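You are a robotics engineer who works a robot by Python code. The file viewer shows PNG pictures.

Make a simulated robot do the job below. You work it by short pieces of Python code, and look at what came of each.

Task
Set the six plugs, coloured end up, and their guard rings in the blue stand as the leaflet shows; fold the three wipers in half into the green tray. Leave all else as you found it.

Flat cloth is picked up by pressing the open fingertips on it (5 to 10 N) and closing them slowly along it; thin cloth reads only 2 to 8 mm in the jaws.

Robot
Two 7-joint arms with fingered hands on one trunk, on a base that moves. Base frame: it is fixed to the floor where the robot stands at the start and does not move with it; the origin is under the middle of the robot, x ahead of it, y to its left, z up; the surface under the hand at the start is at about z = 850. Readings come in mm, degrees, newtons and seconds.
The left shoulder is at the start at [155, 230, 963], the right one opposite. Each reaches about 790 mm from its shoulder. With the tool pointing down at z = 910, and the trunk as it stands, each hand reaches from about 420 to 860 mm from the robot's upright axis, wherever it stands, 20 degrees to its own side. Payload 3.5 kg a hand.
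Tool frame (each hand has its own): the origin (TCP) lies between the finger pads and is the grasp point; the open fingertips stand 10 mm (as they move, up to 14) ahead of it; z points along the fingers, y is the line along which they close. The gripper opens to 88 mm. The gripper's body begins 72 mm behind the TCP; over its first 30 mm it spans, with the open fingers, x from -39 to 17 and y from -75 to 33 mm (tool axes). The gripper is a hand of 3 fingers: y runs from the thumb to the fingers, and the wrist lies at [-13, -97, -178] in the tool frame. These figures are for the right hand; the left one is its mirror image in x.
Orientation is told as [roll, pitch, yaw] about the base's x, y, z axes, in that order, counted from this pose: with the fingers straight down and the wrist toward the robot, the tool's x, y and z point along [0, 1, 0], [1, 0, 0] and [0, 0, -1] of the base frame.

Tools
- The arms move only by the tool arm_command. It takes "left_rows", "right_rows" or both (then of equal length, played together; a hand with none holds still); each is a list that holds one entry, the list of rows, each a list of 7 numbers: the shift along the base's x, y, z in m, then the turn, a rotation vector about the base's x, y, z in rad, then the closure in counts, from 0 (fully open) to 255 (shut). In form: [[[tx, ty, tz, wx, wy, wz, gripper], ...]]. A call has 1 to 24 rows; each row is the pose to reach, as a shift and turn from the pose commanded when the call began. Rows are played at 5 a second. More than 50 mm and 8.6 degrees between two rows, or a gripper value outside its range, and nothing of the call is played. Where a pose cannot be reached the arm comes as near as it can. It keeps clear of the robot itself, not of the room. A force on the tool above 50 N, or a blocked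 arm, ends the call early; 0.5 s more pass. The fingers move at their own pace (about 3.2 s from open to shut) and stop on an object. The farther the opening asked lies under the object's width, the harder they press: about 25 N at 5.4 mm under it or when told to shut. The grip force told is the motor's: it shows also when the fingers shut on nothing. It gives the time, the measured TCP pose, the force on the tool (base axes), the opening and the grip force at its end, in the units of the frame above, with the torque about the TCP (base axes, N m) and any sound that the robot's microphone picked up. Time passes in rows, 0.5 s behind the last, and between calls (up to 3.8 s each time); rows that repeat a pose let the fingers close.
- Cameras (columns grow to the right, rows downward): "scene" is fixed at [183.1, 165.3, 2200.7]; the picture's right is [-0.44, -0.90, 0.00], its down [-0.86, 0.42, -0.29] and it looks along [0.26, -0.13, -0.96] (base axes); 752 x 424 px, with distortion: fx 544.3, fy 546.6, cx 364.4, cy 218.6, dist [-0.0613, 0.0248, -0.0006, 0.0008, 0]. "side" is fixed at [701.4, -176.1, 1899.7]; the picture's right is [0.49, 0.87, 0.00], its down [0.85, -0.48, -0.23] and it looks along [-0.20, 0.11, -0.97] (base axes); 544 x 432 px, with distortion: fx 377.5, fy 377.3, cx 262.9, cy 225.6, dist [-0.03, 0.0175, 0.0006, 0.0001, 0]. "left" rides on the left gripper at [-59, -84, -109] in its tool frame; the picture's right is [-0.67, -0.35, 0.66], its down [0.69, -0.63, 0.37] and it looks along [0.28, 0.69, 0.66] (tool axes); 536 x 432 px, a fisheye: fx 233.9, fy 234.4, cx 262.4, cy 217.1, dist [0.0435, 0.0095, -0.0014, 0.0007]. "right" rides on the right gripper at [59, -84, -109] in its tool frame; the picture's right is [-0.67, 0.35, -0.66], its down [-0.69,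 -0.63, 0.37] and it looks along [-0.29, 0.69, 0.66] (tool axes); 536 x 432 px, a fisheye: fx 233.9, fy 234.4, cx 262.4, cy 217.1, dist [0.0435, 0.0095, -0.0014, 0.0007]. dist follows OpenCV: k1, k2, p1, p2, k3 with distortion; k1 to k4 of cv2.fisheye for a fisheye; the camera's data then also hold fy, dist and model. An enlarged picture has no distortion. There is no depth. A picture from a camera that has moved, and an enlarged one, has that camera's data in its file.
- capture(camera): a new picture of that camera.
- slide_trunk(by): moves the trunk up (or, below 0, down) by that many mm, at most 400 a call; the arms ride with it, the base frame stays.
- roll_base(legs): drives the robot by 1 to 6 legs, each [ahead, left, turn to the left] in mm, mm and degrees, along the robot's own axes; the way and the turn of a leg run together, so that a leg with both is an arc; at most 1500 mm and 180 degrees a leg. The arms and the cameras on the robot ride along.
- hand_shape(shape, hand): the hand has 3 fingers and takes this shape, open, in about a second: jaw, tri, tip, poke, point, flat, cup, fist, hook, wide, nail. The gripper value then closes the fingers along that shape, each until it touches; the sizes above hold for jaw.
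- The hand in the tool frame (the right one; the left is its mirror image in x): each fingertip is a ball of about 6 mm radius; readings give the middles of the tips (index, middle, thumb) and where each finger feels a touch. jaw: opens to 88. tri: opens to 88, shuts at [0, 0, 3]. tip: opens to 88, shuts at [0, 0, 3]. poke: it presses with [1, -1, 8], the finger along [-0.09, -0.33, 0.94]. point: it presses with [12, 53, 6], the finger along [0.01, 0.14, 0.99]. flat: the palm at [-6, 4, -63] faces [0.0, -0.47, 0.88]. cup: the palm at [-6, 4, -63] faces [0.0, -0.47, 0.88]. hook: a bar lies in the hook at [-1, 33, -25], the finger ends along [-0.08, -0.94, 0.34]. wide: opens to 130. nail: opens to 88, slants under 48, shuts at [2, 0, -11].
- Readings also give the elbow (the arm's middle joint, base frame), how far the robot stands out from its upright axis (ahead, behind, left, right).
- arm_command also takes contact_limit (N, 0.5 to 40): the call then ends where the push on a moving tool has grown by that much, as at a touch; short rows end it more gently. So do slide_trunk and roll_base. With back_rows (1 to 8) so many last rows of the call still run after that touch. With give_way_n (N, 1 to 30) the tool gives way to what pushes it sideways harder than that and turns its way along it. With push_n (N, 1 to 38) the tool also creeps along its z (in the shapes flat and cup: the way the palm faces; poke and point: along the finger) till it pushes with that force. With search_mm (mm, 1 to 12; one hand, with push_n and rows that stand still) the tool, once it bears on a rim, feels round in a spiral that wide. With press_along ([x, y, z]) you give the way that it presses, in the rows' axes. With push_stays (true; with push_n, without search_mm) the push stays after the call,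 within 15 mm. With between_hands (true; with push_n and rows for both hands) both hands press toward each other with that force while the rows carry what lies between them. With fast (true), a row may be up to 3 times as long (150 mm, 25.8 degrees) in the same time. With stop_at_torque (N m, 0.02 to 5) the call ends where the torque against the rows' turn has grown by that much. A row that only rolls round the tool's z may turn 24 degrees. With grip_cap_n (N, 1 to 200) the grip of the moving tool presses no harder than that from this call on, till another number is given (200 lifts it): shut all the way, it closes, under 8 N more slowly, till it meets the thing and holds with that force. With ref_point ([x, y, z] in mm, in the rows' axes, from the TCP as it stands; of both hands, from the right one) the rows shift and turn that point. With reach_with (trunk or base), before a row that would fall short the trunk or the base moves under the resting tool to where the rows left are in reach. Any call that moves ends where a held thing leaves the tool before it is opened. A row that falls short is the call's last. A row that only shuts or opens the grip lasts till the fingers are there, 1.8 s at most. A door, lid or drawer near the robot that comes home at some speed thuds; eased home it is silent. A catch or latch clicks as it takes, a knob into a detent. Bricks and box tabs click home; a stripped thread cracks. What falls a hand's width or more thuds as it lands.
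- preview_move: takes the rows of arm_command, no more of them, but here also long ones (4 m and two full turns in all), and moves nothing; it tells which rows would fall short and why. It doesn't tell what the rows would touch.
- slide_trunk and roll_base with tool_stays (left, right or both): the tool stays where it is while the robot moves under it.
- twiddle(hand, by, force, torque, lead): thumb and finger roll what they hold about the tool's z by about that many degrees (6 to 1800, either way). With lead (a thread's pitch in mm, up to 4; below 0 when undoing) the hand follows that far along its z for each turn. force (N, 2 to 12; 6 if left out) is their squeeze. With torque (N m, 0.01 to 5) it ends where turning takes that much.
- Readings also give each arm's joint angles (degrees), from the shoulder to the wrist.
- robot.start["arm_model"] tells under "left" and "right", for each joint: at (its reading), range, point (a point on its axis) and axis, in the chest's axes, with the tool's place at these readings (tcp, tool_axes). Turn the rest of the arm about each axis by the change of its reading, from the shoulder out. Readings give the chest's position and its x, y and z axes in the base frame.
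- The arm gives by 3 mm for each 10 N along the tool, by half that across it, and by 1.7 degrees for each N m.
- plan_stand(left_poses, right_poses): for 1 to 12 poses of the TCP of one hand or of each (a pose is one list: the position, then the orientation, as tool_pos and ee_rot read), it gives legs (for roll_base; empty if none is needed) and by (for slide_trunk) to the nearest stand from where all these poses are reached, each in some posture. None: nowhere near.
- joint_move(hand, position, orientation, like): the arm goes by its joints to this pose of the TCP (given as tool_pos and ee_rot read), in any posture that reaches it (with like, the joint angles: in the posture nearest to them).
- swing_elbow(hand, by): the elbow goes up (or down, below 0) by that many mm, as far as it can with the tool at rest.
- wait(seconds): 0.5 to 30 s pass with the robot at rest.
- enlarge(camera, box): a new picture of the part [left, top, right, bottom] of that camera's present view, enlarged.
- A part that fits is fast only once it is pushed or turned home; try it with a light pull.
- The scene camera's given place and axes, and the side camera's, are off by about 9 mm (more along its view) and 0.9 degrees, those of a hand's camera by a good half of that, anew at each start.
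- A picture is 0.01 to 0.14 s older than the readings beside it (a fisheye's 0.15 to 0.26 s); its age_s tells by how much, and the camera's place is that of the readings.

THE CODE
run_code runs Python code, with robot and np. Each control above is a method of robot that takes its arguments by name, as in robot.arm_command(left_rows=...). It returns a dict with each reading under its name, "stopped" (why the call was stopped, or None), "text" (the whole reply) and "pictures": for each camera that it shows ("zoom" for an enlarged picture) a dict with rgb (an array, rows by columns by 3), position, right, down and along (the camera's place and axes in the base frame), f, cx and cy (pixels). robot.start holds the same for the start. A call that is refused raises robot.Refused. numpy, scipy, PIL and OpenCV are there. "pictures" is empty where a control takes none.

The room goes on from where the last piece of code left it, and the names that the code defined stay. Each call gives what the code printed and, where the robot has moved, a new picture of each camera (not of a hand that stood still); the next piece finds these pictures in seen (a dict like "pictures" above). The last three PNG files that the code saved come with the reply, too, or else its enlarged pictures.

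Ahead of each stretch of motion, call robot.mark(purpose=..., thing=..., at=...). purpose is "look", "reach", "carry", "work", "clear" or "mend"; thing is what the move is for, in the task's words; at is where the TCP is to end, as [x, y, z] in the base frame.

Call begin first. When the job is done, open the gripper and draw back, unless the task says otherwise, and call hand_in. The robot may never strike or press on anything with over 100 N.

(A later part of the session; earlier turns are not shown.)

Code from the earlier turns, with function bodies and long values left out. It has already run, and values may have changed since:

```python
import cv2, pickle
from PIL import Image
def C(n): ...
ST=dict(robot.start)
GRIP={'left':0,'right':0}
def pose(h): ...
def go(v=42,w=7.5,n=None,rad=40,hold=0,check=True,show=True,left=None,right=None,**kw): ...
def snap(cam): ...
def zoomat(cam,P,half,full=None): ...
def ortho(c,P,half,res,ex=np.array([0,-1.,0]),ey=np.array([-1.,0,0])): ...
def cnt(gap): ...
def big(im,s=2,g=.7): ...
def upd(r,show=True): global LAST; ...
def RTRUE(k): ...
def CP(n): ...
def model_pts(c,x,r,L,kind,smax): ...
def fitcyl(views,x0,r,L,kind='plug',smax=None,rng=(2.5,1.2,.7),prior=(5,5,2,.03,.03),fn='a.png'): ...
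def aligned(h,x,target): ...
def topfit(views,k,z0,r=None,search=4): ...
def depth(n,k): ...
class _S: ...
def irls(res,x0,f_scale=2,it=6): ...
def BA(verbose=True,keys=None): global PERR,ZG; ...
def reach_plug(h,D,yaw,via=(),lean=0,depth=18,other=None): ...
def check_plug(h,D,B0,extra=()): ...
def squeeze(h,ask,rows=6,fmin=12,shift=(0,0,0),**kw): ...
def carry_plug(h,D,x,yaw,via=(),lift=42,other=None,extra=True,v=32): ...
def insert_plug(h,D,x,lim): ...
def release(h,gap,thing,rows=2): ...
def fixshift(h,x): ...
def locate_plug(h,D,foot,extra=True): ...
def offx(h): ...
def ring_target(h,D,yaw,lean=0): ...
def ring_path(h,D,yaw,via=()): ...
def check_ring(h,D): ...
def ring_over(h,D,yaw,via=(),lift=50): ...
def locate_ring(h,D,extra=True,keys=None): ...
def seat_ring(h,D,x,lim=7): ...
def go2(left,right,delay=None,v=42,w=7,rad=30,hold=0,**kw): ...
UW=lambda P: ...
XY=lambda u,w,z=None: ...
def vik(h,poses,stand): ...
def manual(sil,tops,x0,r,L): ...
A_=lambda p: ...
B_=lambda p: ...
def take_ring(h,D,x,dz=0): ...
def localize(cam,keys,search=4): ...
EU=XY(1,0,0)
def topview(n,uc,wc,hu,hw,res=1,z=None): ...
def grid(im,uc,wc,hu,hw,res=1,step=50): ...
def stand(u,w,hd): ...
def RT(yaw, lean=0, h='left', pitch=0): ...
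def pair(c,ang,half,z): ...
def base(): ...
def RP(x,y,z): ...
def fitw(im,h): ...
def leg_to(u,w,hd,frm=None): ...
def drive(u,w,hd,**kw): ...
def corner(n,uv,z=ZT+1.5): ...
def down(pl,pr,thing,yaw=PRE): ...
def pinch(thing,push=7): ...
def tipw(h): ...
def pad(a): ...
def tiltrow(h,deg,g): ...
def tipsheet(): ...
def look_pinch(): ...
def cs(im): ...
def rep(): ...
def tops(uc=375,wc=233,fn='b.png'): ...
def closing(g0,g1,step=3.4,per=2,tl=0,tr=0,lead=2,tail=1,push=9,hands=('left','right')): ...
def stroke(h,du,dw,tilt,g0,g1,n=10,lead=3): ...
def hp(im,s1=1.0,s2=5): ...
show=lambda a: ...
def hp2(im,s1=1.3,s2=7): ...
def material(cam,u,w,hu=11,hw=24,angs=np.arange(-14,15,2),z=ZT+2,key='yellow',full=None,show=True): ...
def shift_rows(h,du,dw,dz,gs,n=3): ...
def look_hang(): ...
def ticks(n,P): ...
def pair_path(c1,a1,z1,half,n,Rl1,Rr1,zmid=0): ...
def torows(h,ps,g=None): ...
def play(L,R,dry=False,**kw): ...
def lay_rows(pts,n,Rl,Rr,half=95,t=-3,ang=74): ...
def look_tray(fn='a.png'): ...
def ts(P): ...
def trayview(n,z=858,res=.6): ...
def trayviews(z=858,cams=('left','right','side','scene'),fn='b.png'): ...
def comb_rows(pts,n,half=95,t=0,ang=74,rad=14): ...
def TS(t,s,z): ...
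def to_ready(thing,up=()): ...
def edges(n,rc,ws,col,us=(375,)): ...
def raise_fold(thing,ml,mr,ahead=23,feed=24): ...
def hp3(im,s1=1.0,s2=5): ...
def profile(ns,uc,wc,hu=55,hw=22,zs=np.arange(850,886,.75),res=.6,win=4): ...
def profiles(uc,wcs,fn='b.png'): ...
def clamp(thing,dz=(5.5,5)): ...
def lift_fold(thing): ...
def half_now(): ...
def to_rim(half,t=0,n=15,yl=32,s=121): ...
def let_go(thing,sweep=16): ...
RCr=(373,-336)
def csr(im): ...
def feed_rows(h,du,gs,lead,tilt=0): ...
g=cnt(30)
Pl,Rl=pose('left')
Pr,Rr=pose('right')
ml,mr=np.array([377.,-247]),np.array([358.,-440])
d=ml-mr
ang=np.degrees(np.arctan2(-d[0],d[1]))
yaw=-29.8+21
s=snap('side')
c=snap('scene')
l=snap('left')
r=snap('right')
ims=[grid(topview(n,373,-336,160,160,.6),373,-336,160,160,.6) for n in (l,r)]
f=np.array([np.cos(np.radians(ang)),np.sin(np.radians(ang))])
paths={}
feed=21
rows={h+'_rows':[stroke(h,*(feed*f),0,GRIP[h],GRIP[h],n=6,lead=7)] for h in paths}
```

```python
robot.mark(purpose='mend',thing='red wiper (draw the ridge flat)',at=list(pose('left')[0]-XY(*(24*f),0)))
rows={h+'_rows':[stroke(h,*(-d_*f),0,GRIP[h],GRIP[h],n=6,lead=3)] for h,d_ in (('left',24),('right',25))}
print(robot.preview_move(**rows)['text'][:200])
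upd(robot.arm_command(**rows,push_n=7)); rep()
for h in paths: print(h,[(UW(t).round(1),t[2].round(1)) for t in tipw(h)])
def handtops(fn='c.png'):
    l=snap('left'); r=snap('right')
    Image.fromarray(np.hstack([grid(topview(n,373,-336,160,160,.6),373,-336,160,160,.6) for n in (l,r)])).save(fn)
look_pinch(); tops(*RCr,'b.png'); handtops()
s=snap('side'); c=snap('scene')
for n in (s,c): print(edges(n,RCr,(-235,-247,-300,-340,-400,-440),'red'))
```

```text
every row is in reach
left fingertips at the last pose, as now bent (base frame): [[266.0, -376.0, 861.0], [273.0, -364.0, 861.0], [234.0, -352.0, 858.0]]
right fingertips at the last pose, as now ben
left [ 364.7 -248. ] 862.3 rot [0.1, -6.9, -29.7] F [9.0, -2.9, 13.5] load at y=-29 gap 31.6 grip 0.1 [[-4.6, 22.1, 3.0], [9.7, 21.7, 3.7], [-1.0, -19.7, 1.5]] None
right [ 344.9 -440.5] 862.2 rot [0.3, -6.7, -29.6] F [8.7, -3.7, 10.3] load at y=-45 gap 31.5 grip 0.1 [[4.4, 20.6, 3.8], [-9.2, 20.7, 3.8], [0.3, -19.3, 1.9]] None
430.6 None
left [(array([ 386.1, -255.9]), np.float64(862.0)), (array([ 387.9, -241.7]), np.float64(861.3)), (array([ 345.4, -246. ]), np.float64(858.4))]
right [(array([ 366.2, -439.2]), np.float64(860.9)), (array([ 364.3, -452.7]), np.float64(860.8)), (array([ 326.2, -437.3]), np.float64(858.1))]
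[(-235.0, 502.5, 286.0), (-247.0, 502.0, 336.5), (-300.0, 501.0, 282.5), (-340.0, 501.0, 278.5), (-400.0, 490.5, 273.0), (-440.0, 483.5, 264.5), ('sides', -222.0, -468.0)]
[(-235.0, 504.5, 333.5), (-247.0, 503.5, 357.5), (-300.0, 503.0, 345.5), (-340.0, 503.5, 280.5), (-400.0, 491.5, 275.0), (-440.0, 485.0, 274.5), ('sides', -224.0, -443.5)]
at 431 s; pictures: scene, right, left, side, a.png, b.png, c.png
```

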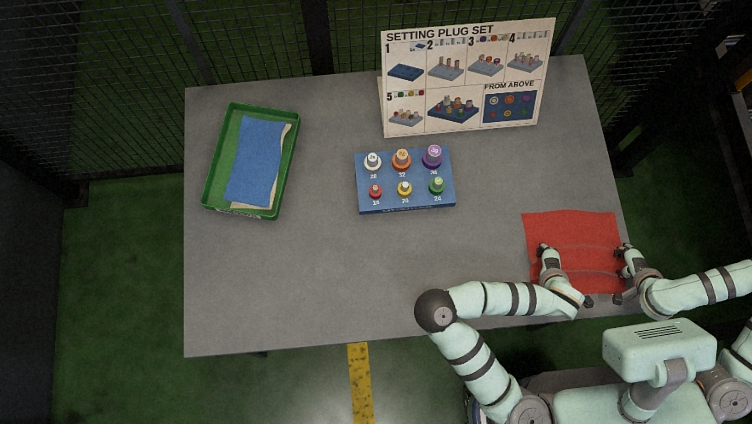

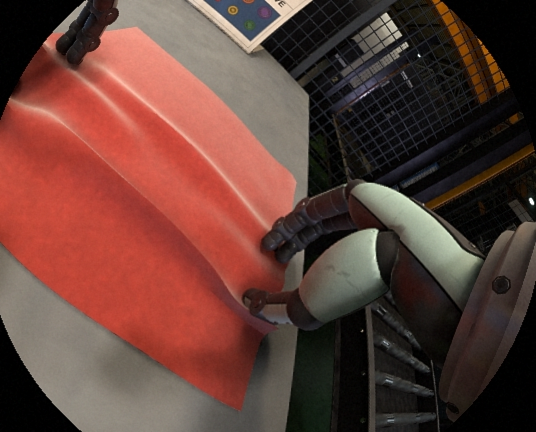

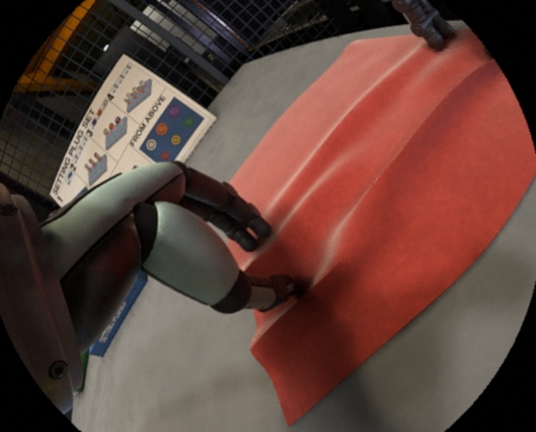

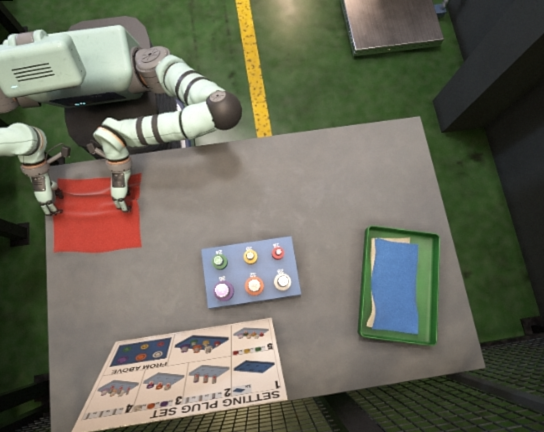

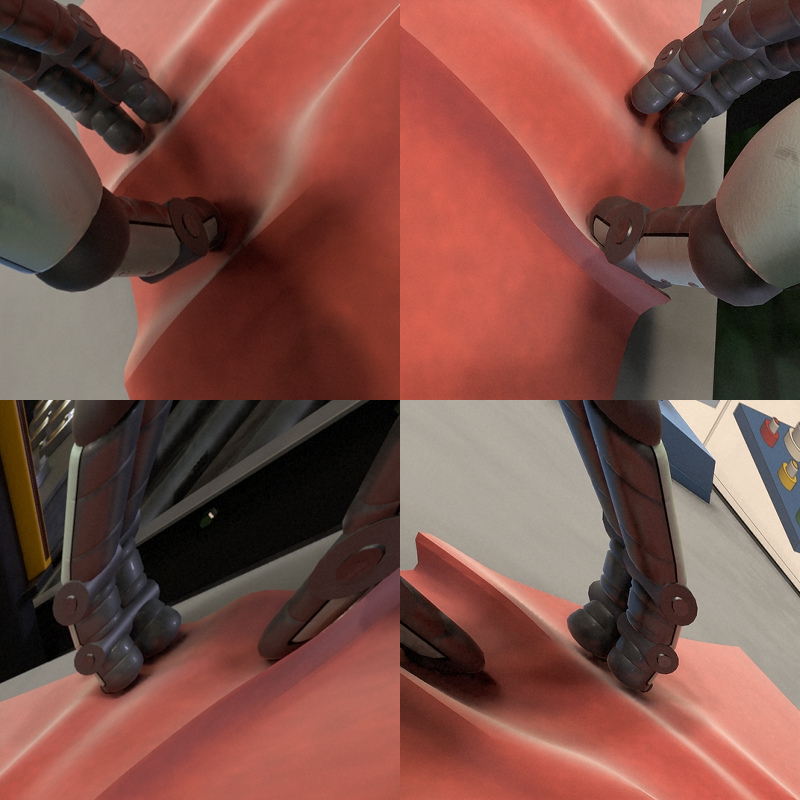

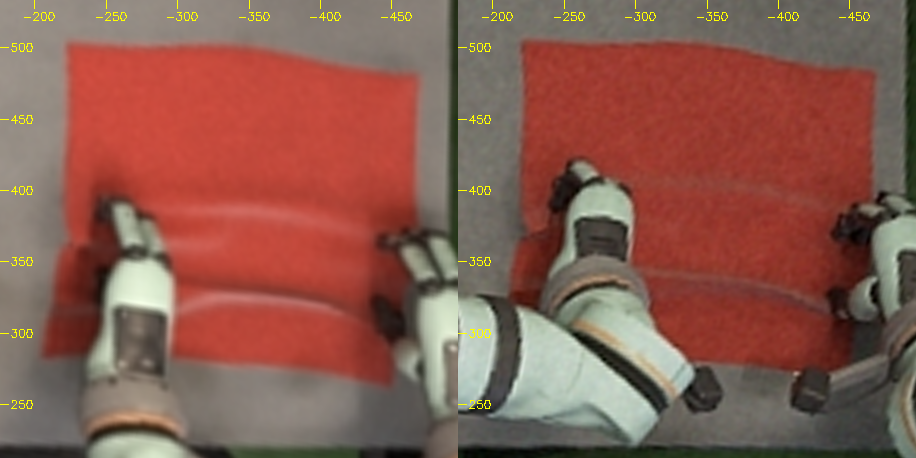

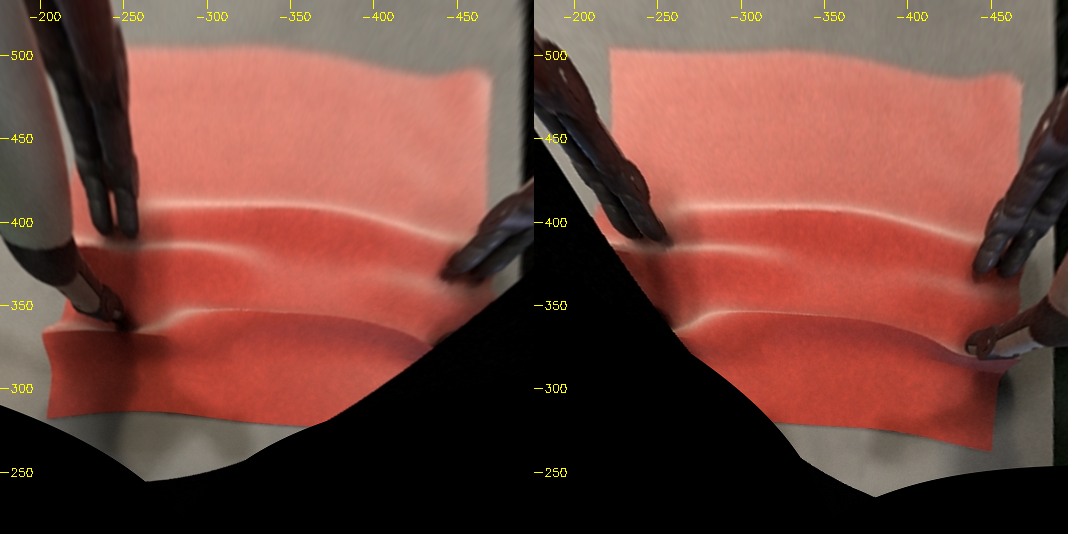

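```python
g=cnt(21); PIT=8.5
tg={'left':np.array([367.,-247]),'right':np.array([343.5,-439])}
paths={}
for h in tg:
    P0,R0=pose(h); R=RT(yaw,0,h,PIT); P=XY(*tg[h],875)-R@np.array([0,-17,2.3])
    paths[h]=[(P0+[0,0,12],R0,GRIP[h]),(P,R,g)]
    for z in (0,-18):
        pass
robot.mark(purpose='reach',thing='red wiper',at=list(paths['left'][1][0]-[0,0,15]))
go(**paths,n=6,rad=6,hold=1); rep()
for h in paths: print(h,[(UW(t).round(1),t[2].round(1)) for t in tipw(h)])
look_pinch(); handtops('b.png'); profiles(375,(-247,-280,-410,-440),'c.png')
rows={h+'_rows':[shift_rows(h,0,0,-19,[GRIP[h]],n=1)] for h in paths}
print(robot.preview_move(**rows)['text'][:200])
```

```text
left [ 380.7 -249.4] 876.2 rot [-0.1, -8.3, -29.8] F [0.1, 2.8, -0.2] load at y=5 gap 23.1 grip 0.0 [[-5.0, 15.2, 3.5], [9.8, 17.1, 2.9], [-1.3, -18.4, 2.2]] None
right [ 357.9 -441.7] 876.7 rot [-0.3, -8.5, -30.1] F [-0.4, 0.3, 1.4] load at y=3 gap 21.9 grip 0.1 [[5.2, 16.9, 3.8], [-8.6, 16.9, 2.7], [0.0, -20.4, 3.3]] None
433.2 None
left [(array([ 395.3, -256.7]), np.float64(874.9)), (array([ 399.3, -242.3]), np.float64(875.8)), (array([ 362.8, -247.9]), np.float64(871.4))]
right [(array([ 375.8, -439.3]), np.float64(875.4)), (array([ 373.4, -452.9]), np.float64(876.6)), (array([ 338.4, -438.6]), np.float64(870.4))]
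every row is in reach
left fingertips at the last pose, as now bent (base frame): [[277.0, -381.0, 856.0], [285.0, -370.0, 856.0], [250.0, -361.0, 852.0]]
right fingertips at the last pose, as now ben
at 433 s; pictures: scene, right, left, side, a.png, b.png, c.png
```

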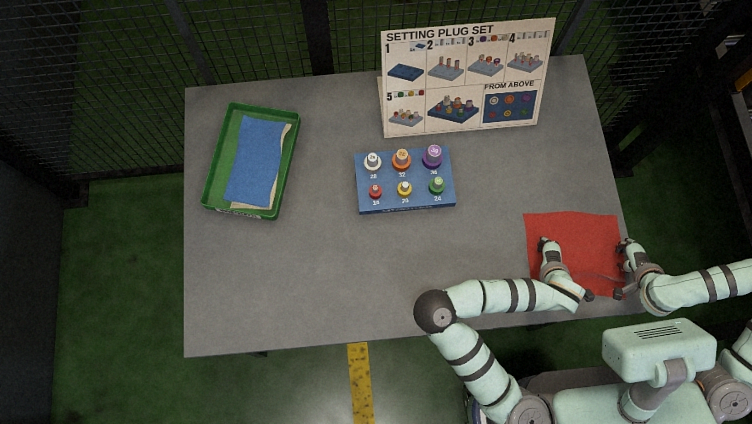

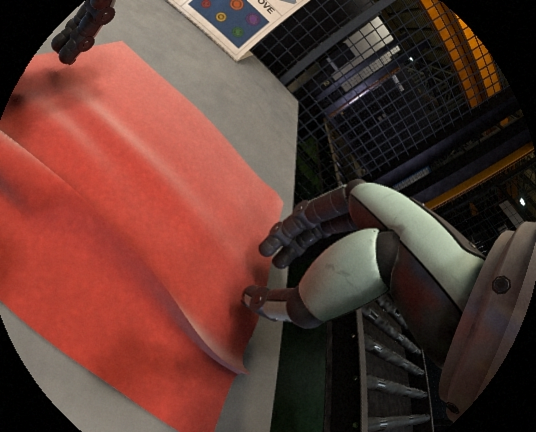

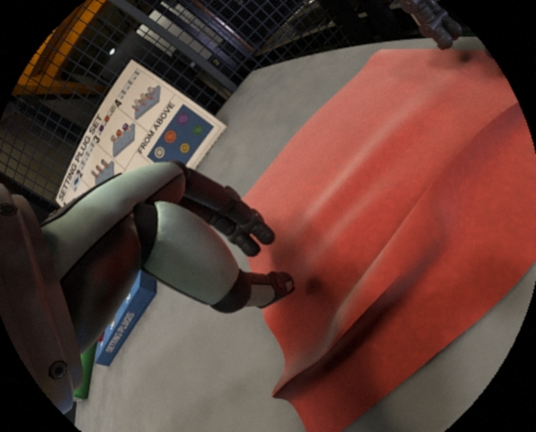

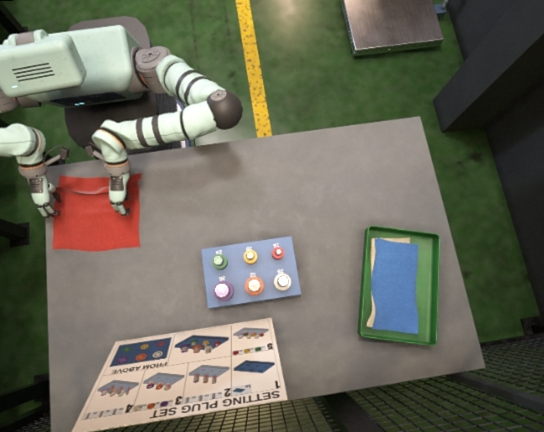

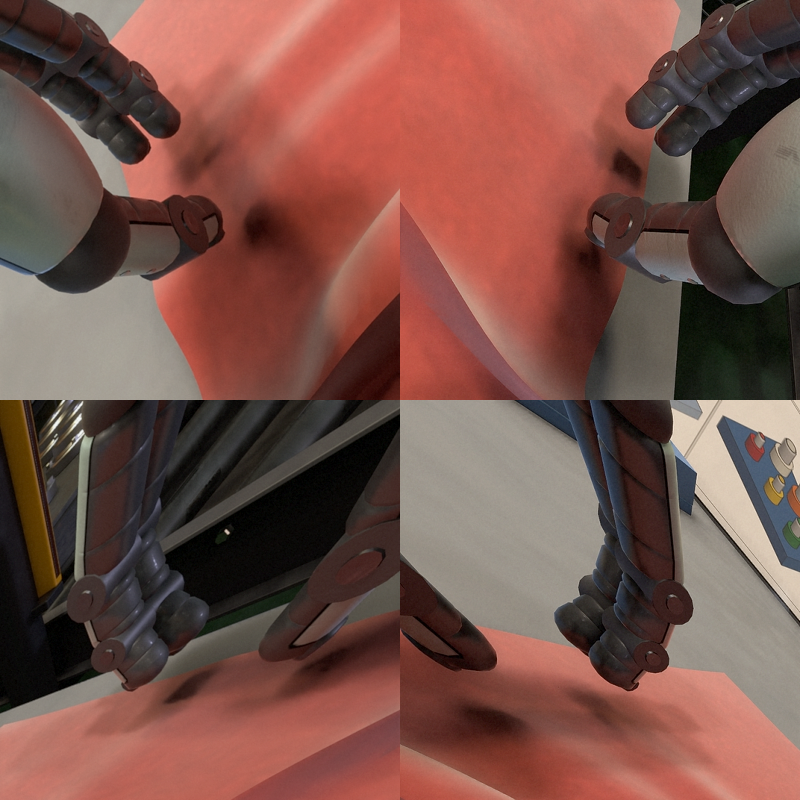

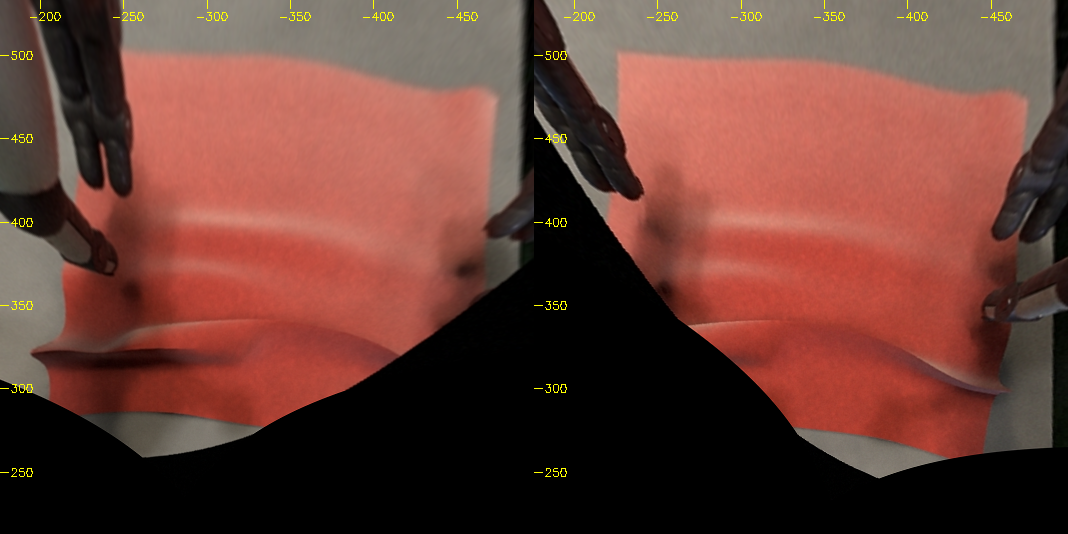

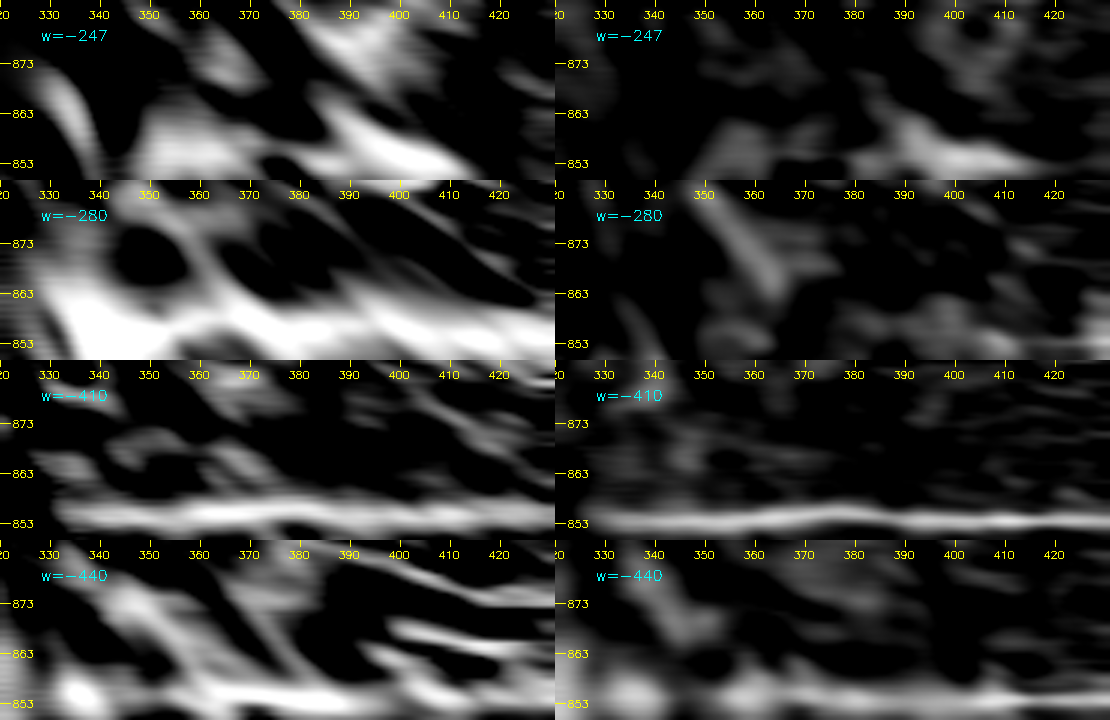

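```python
s=snap('side'); c=snap('scene'); l=snap('left'); r=snap('right')
for n in (s,c,l,r): print(edges(n,RCr,(-235,-247,-260,-300,-340,-400,-425,-440,-455),'red',us=(400,440)))
```

```text
[(-235.0, 501.5, 286.0), (-247.0, 500.5, 306.5), (-260.0, 499.0, 359.0), (-300.0, 497.5, 283.5), (-340.0, 497.0, 276.5), (-400.0, 485.0, 266.5), (-425.0, 478.5, 259.0), (-440.0, 475.5, 255.0), (-455.0, 473.5, 291.0), ('sides', -220.0, -467.5), ('sides', -225.0, -469.5)]
[(-235.0, 503.0, 326.5), (-247.0, 502.0, 367.5), (-260.0, 501.0, 412.0), (-300.0, 499.5, 418.5), (-340.0, 499.0, 299.0), (-400.0, 486.5, 268.0), (-425.0, 481.0, 288.5), (-440.0, 478.0, 260.5), (-455.0, 476.5, 313.5), ('sides', -218.5, -462.5), ('sides', -223.5, -468.0)]
[(-235.0, 509.0, 285.5), (-247.0, 515.0, 286.0), (-260.0, 497.5, 286.5), (-300.0, 497.0, 257.0), (-340.0, 496.0, 280.5), (-400.0, 483.5, 306.5), (-425.0, 476.5, 323.0), (-440.0, 476.0, 320.5), (-455.0, 478.0, 322.5), ('sides', -200.5, -474.0), ('sides', -234.0, -467.5)]
[(-235.0, 495.5, 367.5), (-247.0, 495.0, 356.0), (-260.0, 495.0, 342.5), (-300.0, 494.0, 311.5), (-340.0, 494.0, 276.5), (-400.0, 481.5, 266.0), (-425.0, 476.0, 258.0), (-440.0, 474.5, 260.5), (-455.0, 477.0, 312.0), ('sides', -197.5, -473.0), ('sides', -224.5, -472.0)]
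at 433 s; pictures: none, as the robot has not moved
```

```python
paths={}; feed=20
for h,t in (('left',np.array([354.,-248.5])),('right',np.array([332.,-440]))):
    P0,R=pose(h); th=tipw(h)[2]; P=P0+XY(*t,861.0)-th
    paths[h]=[(np.array([*P[:2],871.5]),RT(yaw,0,h,8)),(P,RT(yaw,0,h,8))]
robot.mark(purpose='reach',thing='red wiper',at=list(paths['left'][1][0]))
go(**paths,n=4,rad=5); rep()
for h in paths: print(h,[(UW(t).round(1),t[2].round(1)) for t in tipw(h)])
robot.mark(purpose='work',thing='red wiper (raise the fold)',at=list(paths['left'][1][0]+XY(*(feed*f),-4)))
rows={h+'_rows':[stroke(h,*(feed*f),0,GRIP[h],GRIP[h],n=6,lead=7)] for h in paths}
upd(robot.arm_command(**rows,push_n=7)); rep()
for h in paths: print(h,[(UW(t).round(1),t[2].round(1)) for t in tipw(h)])
look_pinch(); tops(*RCr,'b.png'); handtops('c.png')
```

```text
left [ 372.  -249.8] 865.8 rot [-0.1, -8.3, -29.8] F [0.3, 1.6, 1.6] load at y=43 gap 23.5 grip 0.2 [[-4.5, 17.4, 2.9], [9.4, 17.3, 2.8], [0.1, -17.1, 2.3]] None
right [ 351.2 -443. ] 867.7 rot [-0.3, -8.0, -29.5] F [0.0, 0.3, 2.4] load at y=-72 gap 22.4 grip 0.1 [[5.6, 16.7, 2.8], [-9.0, 16.9, 4.5], [0.1, -18.3, 2.4]] None
434.3 None
left [(array([ 388.8, -256.9]), np.float64(865.4)), (array([ 390.8, -243.2]), np.float64(865.5)), (array([ 355.7, -247.1]), np.float64(861.1))]
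right [(array([ 368.8, -440. ]), np.float64(867.2)), (array([ 367. , -454.5]), np.float64(865.6)), (array([ 333.6, -440.3]), np.float64(862.8))]
left [ 391.9 -252.6] 863.5 rot [-0.2, -7.9, -29.9] F [-1.5, 3.0, 7.2] load at y=-27 gap 24.0 grip 0.1 [[-4.5, 17.4, 2.9], [9.4, 17.3, 2.8], [0.2, -19.7, 3.7]] None
right [ 371.4 -445.2] 863.0 rot [-0.4, -7.9, -29.5] F [-1.2, -0.2, -0.4] load at y=154 gap 20.2 grip 0.0 [[5.6, 16.7, 2.8], [-9.0, 16.9, 4.5], [0.0, -12.7, 1.9]] None
437.4 None
left [(array([ 408.6, -259.7]), np.float64(863.0)), (array([ 410.6, -246. ]), np.float64(863.1)), (array([ 373.1, -249.4]), np.float64(857.1))]
right [(array([ 389. , -442.2]), np.float64(862.5)), (array([ 387.2, -456.7]), np.float64(860.9)), (array([ 359.2, -443.4]), np.float64(859.4))]
at 437 s; pictures: scene, right, left, side, a.png, b.png, c.png
```

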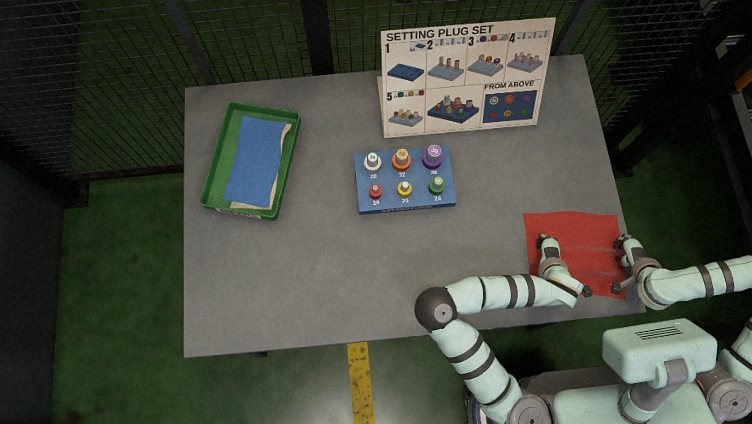

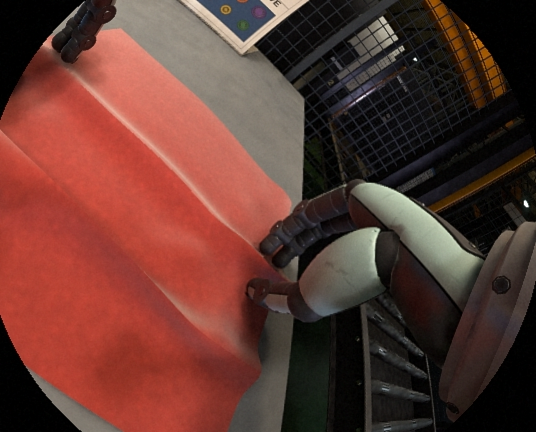

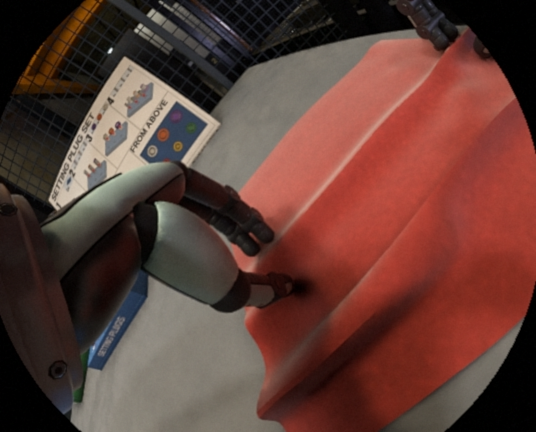

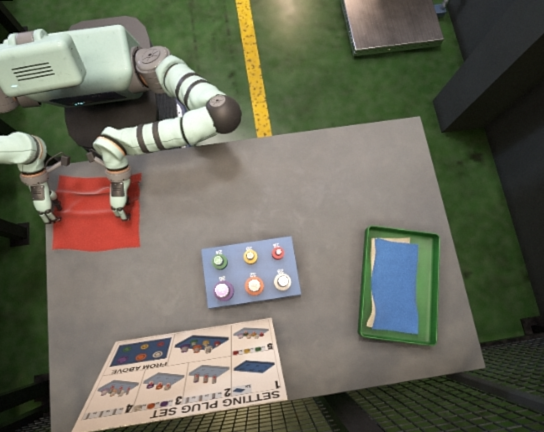

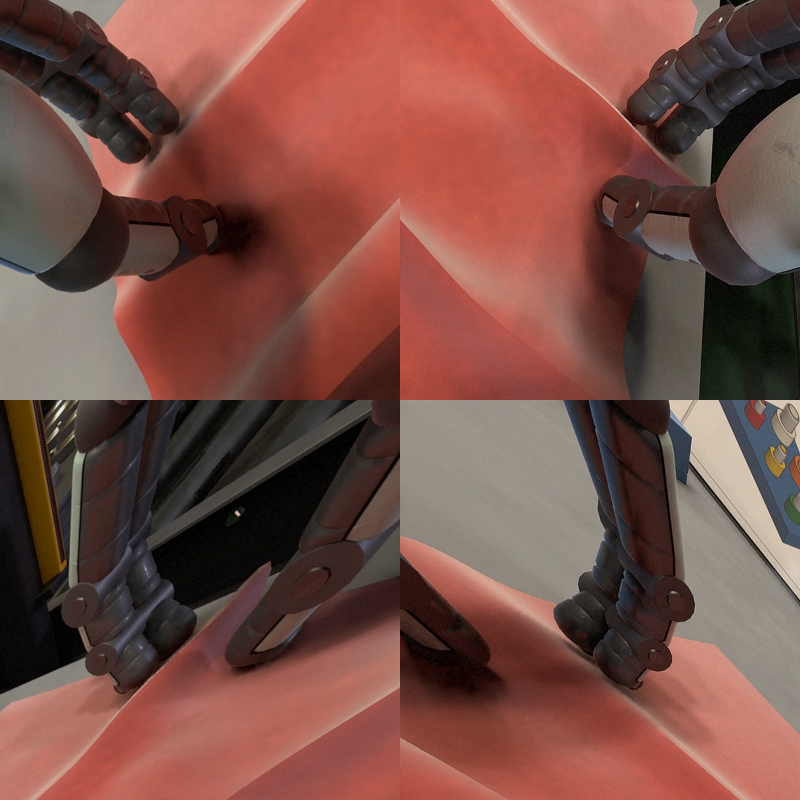

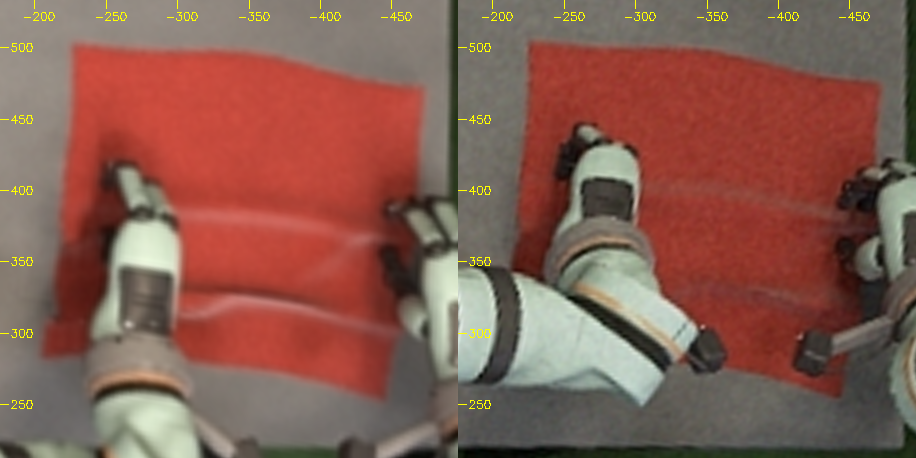

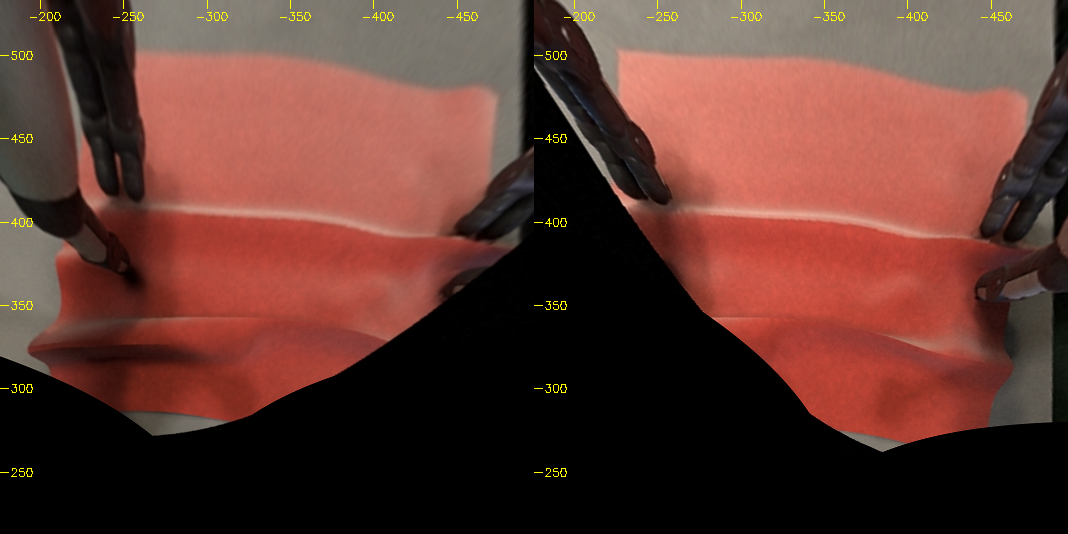

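```python
l=snap('left'); r=snap('right')
def sideview(n,uc,w,hu=70,res=.25,zc=868,hz=24):
    im=ortho(C(n),XY(uc,w,zc),(hu,hz),res,ex=EU,ey=np.array([0,0,-1.])); im=np.ascontiguousarray(big(im,1,.8))
    for u in range(int(uc-hu)//10*10+10,int(uc+hu),10):
        x=int((u-uc+hu)/res); cv2.line(im,(x,0),(x,6),(255,255,0),1); cv2.putText(im,str(u),(x-12,18),0,.36,(255,255,0),1)
    for z in (853,863,873,883):
        y=int((zc+hz-z)/res); cv2.line(im,(0,y),(8,y),(255,255,0),1); cv2.putText(im,str(z),(10,y+4),0,.36,(255,255,0),1)
        for x in range(40,im.shape[1],40): im[y,x:x+3]=(255,255,0)
    return im
a=zoomat('left',XY(365,-468,860),90,l); b=zoomat('right',XY(380,-219,860),90,r); c_=zoomat('right',XY(365,-468,860),90,r); d_=zoomat('left',XY(380,-219,860),90,l)
Image.fromarray(np.vstack([np.hstack([sideview(a,365,-468),sideview(b,385,-219)]),np.hstack([sideview(a,365,-449),sideview(b,385,-252)])])).save('a.png')
profiles(375,(-275,-340,-400,-425),'b.png')
for n in (snap('side'),snap('scene'),l,r): print(edges(n,RCr,(-235,-247,-260,-300,-340,-400,-425,-440,-455),'red',us=(400,440)))
```

```text
[(-235.0, 501.5, 287.5), (-247.0, 500.5, 326.0), (-260.0, 499.0, 377.5), (-300.0, 497.5, 290.5), (-340.0, 497.0, 276.5), (-400.0, 485.0, 266.5), (-425.0, 478.5, 259.0), (-440.0, 476.0, 255.0), (-455.0, 473.5, 302.0), ('sides', -220.0, -467.5), ('sides', -225.0, -469.5)]
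[(-235.0, 503.0, 338.0), (-247.0, 502.0, 379.5), (-260.0, 501.0, 427.0), (-300.0, 499.5, 425.0), (-340.0, 499.0, 310.0), (-400.0, 486.5, 268.0), (-425.0, 480.5, 260.0), (-440.0, 478.5, 255.5), (-455.0, 476.5, 306.0), ('sides', -219.0, -468.5), ('sides', -223.0, -468.0)]
[(-235.0, 515.0, 293.5), (-247.0, 515.0, 286.5), (-260.0, 496.0, 286.5), (-300.0, 495.0, 283.0), (-340.0, 494.5, 292.5), (-400.0, 480.5, 317.0), (-425.0, 470.5, 327.0), (-440.0, 475.0, 329.5), (-455.0, 477.5, 334.0), ('sides', -210.0, -455.0), ('sides', -218.0, -464.5)]
[(-235.0, 473.5, 375.5), (-247.0, 484.5, 382.5), (-260.0, 487.5, 359.5), (-300.0, 495.0, 329.0), (-340.0, 494.5, 287.0), (-400.0, 482.0, 267.5), (-425.0, 476.0, 273.5), (-440.0, 475.0, 276.0), (-455.0, 477.5, 300.5), ('sides', -203.0, -463.0), ('sides', -201.5, -466.5)]
at 437 s; pictures: a.png, b.png
```

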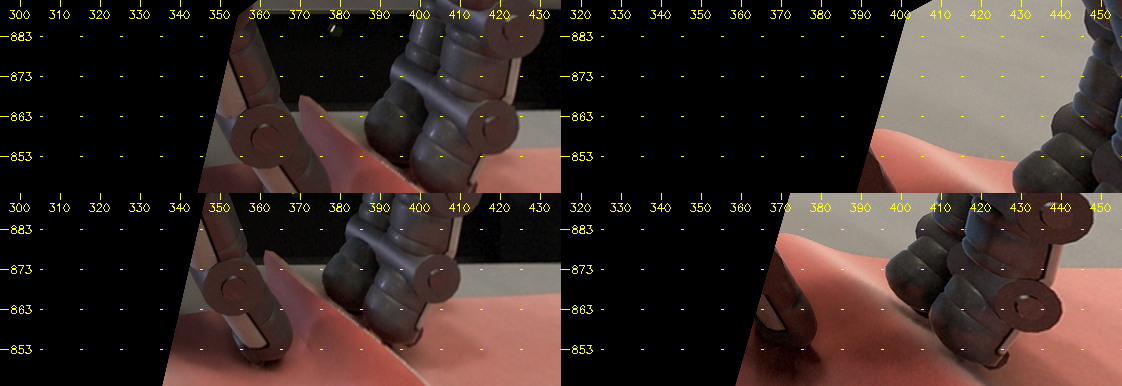

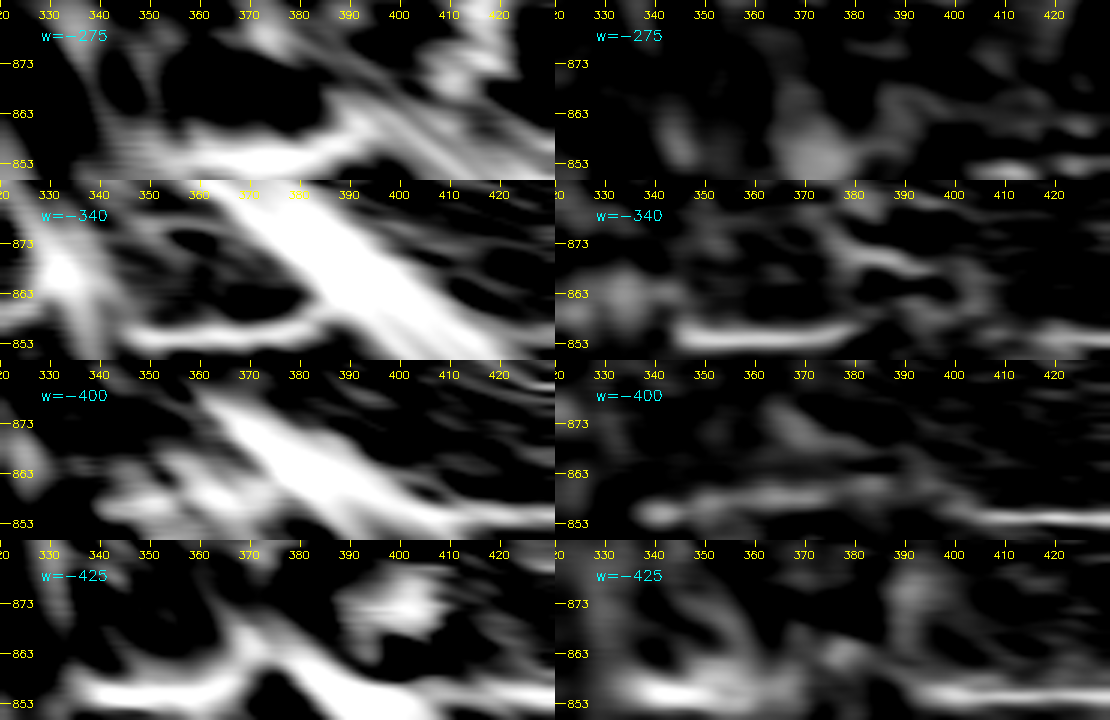

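```python
robot.mark(purpose='mend',thing='red wiper (draw the ridge flat)',at=list(pose('left')[0]-XY(*(10*f),0)))
rows={h+'_rows':[stroke(h,*(-d_*f),0,GRIP[h],GRIP[h],n=5,lead=2)] for h,d_ in (('left',10),('right',21))}
upd(robot.arm_command(**rows,push_n=5)); rep()
for h in paths: print(h,[(UW(t).round(1),t[2].round(1)) for t in tipw(h)])
g=cnt(26); PIT=7
tg={'left':np.array([348.,-246]),'right':np.array([328,-438])}
paths={}
for h in tg:
    P0,R0=pose(h); R=RT(yaw,0,h,PIT); P=XY(*tg[h],873)-R@np.array([0,-19.5,2.3])
    paths[h]=[(P0+[0,0,12],R0,GRIP[h]),(P,R,g)]
robot.mark(purpose='reach',thing='red wiper',at=list(paths['left'][1][0]-[0,0,12]))
go(**paths,n=5,rad=6,hold=1); rep()
for h in paths: print(h,[(UW(t).round(1),t[2].round(1)) for t in tipw(h)])
look_pinch(); handtops('b.png'); profiles(365,(-275,-340,-415),'c.png')
for n in (snap('side'),snap('scene'),snap('left'),snap('right')): print(edges(n,RCr,(-235,-247,-260,-300,-340,-400,-425,-440,-455),'red',us=(400,440)))
```

```text
left [ 384.5 -250.7] 861.8 rot [-0.1, -8.2, -29.8] F [3.9, 0.4, 4.9] load at y=-8 gap 22.8 grip 0.0 [[-4.5, 17.4, 2.9], [9.4, 17.3, 2.8], [-0.6, -13.1, 0.6]] None
right [ 353.1 -443.2] 861.6 rot [-0.2, -8.0, -29.6] F [6.0, -3.2, 9.0] load at y=-12 gap 22.3 grip 0.0 [[5.6, 16.7, 2.8], [-9.0, 16.9, 4.5], [0.4, -13.3, 1.2]] None
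439.3 None
left [(array([ 401.2, -257.8]), np.float64(861.4)), (array([ 403.2, -244.1]), np.float64(861.5)), (array([ 371.7, -249.3]), np.float64(859.3))]
right [(array([ 370.7, -440.2]), np.float64(861.1)), (array([ 368.9, -454.7]), np.float64(859.5)), (array([ 340.3, -440.9]), np.float64(858.6))]
left [ 365.9 -249.2] 876.2 rot [0.3, -7.1, -29.9] F [2.0, 0.5, -0.8] load at y=12 gap 27.4 grip 0.1 [[-4.6, 20.2, 2.7], [9.3, 18.9, 3.0], [-0.1, -21.0, 3.4]] None
right [ 345.7 -441.1] 875.4 rot [0.0, -6.9, -30.1] F [0.8, -1.1, 0.3] load at y=-181 gap 31.6 grip 2.9 [[4.9, 18.4, 3.6], [-8.4, 18.5, 3.0], [-0.8, -25.3, 1.7]] None
441.0 None
left [(array([ 385.4, -256.9]), np.float64(876.0)), (array([ 386.3, -243. ]), np.float64(875.6)), (array([ 345.7, -246.1]), np.float64(870.2))]
right [(array([ 364.9, -439.3]), np.float64(874.0)), (array([ 362.8, -452.4]), np.float64(874.6)), (array([ 320.9, -438. ]), np.float64(870.7))]
[(-235.0, 495.5, 285.0), (-247.0, 496.0, 290.0), (-260.0, 494.0, 343.5), (-300.0, 489.5, 345.0), (-340.0, 487.0, 274.5), (-400.0, 474.0, 260.0), (-425.0, 466.0, 249.0), (-440.0, 462.0, 260.5), (-455.0, 459.0, 284.5), ('sides', -223.0, -471.5), ('sides', -229.5, -475.5)]
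[(-235.0, 498.0, 318.5), (-247.0, 497.5, 352.0), (-260.0, 496.0, 420.5), (-300.0, 491.5, 405.0), (-340.0, 489.0, 289.5), (-400.0, 475.0, 261.0), (-425.0, 467.5, 277.0), (-440.0, 463.5, 275.0), (-455.0, 462.0, 308.0), ('sides', -222.5, -470.0), ('sides', -228.0, -474.5)]
[(-235.0, 515.0, 285.5), (-247.0, 511.0, 286.0), (-260.0, 488.0, 286.0), (-300.0, 485.5, 281.0), (-340.0, 484.0, 274.5), (-400.0, 465.5, 292.0), (-425.0, 453.5, 308.5), (-440.0, 454.0, 299.5), (-455.0, 461.0, 308.5), ('sides', -196.5, -468.0), ('sides', -232.5, -467.0)]
[(-235.0, 461.0, 351.0), (-247.0, 477.0, 338.5), (-260.0, 483.5, 330.0), (-300.0, 485.0, 298.0), (-340.0, 484.5, 274.5), (-400.0, 470.5, 259.5), (-425.0, 462.5, 249.0), (-440.0, 460.0, 261.0), (-455.0, 461.0, 296.0), ('sides', -207.0, -475.5), ('sides', -218.5, -475.5)]
at 441 s; pictures: scene, right, left, side, a.png, b.png, c.png
```

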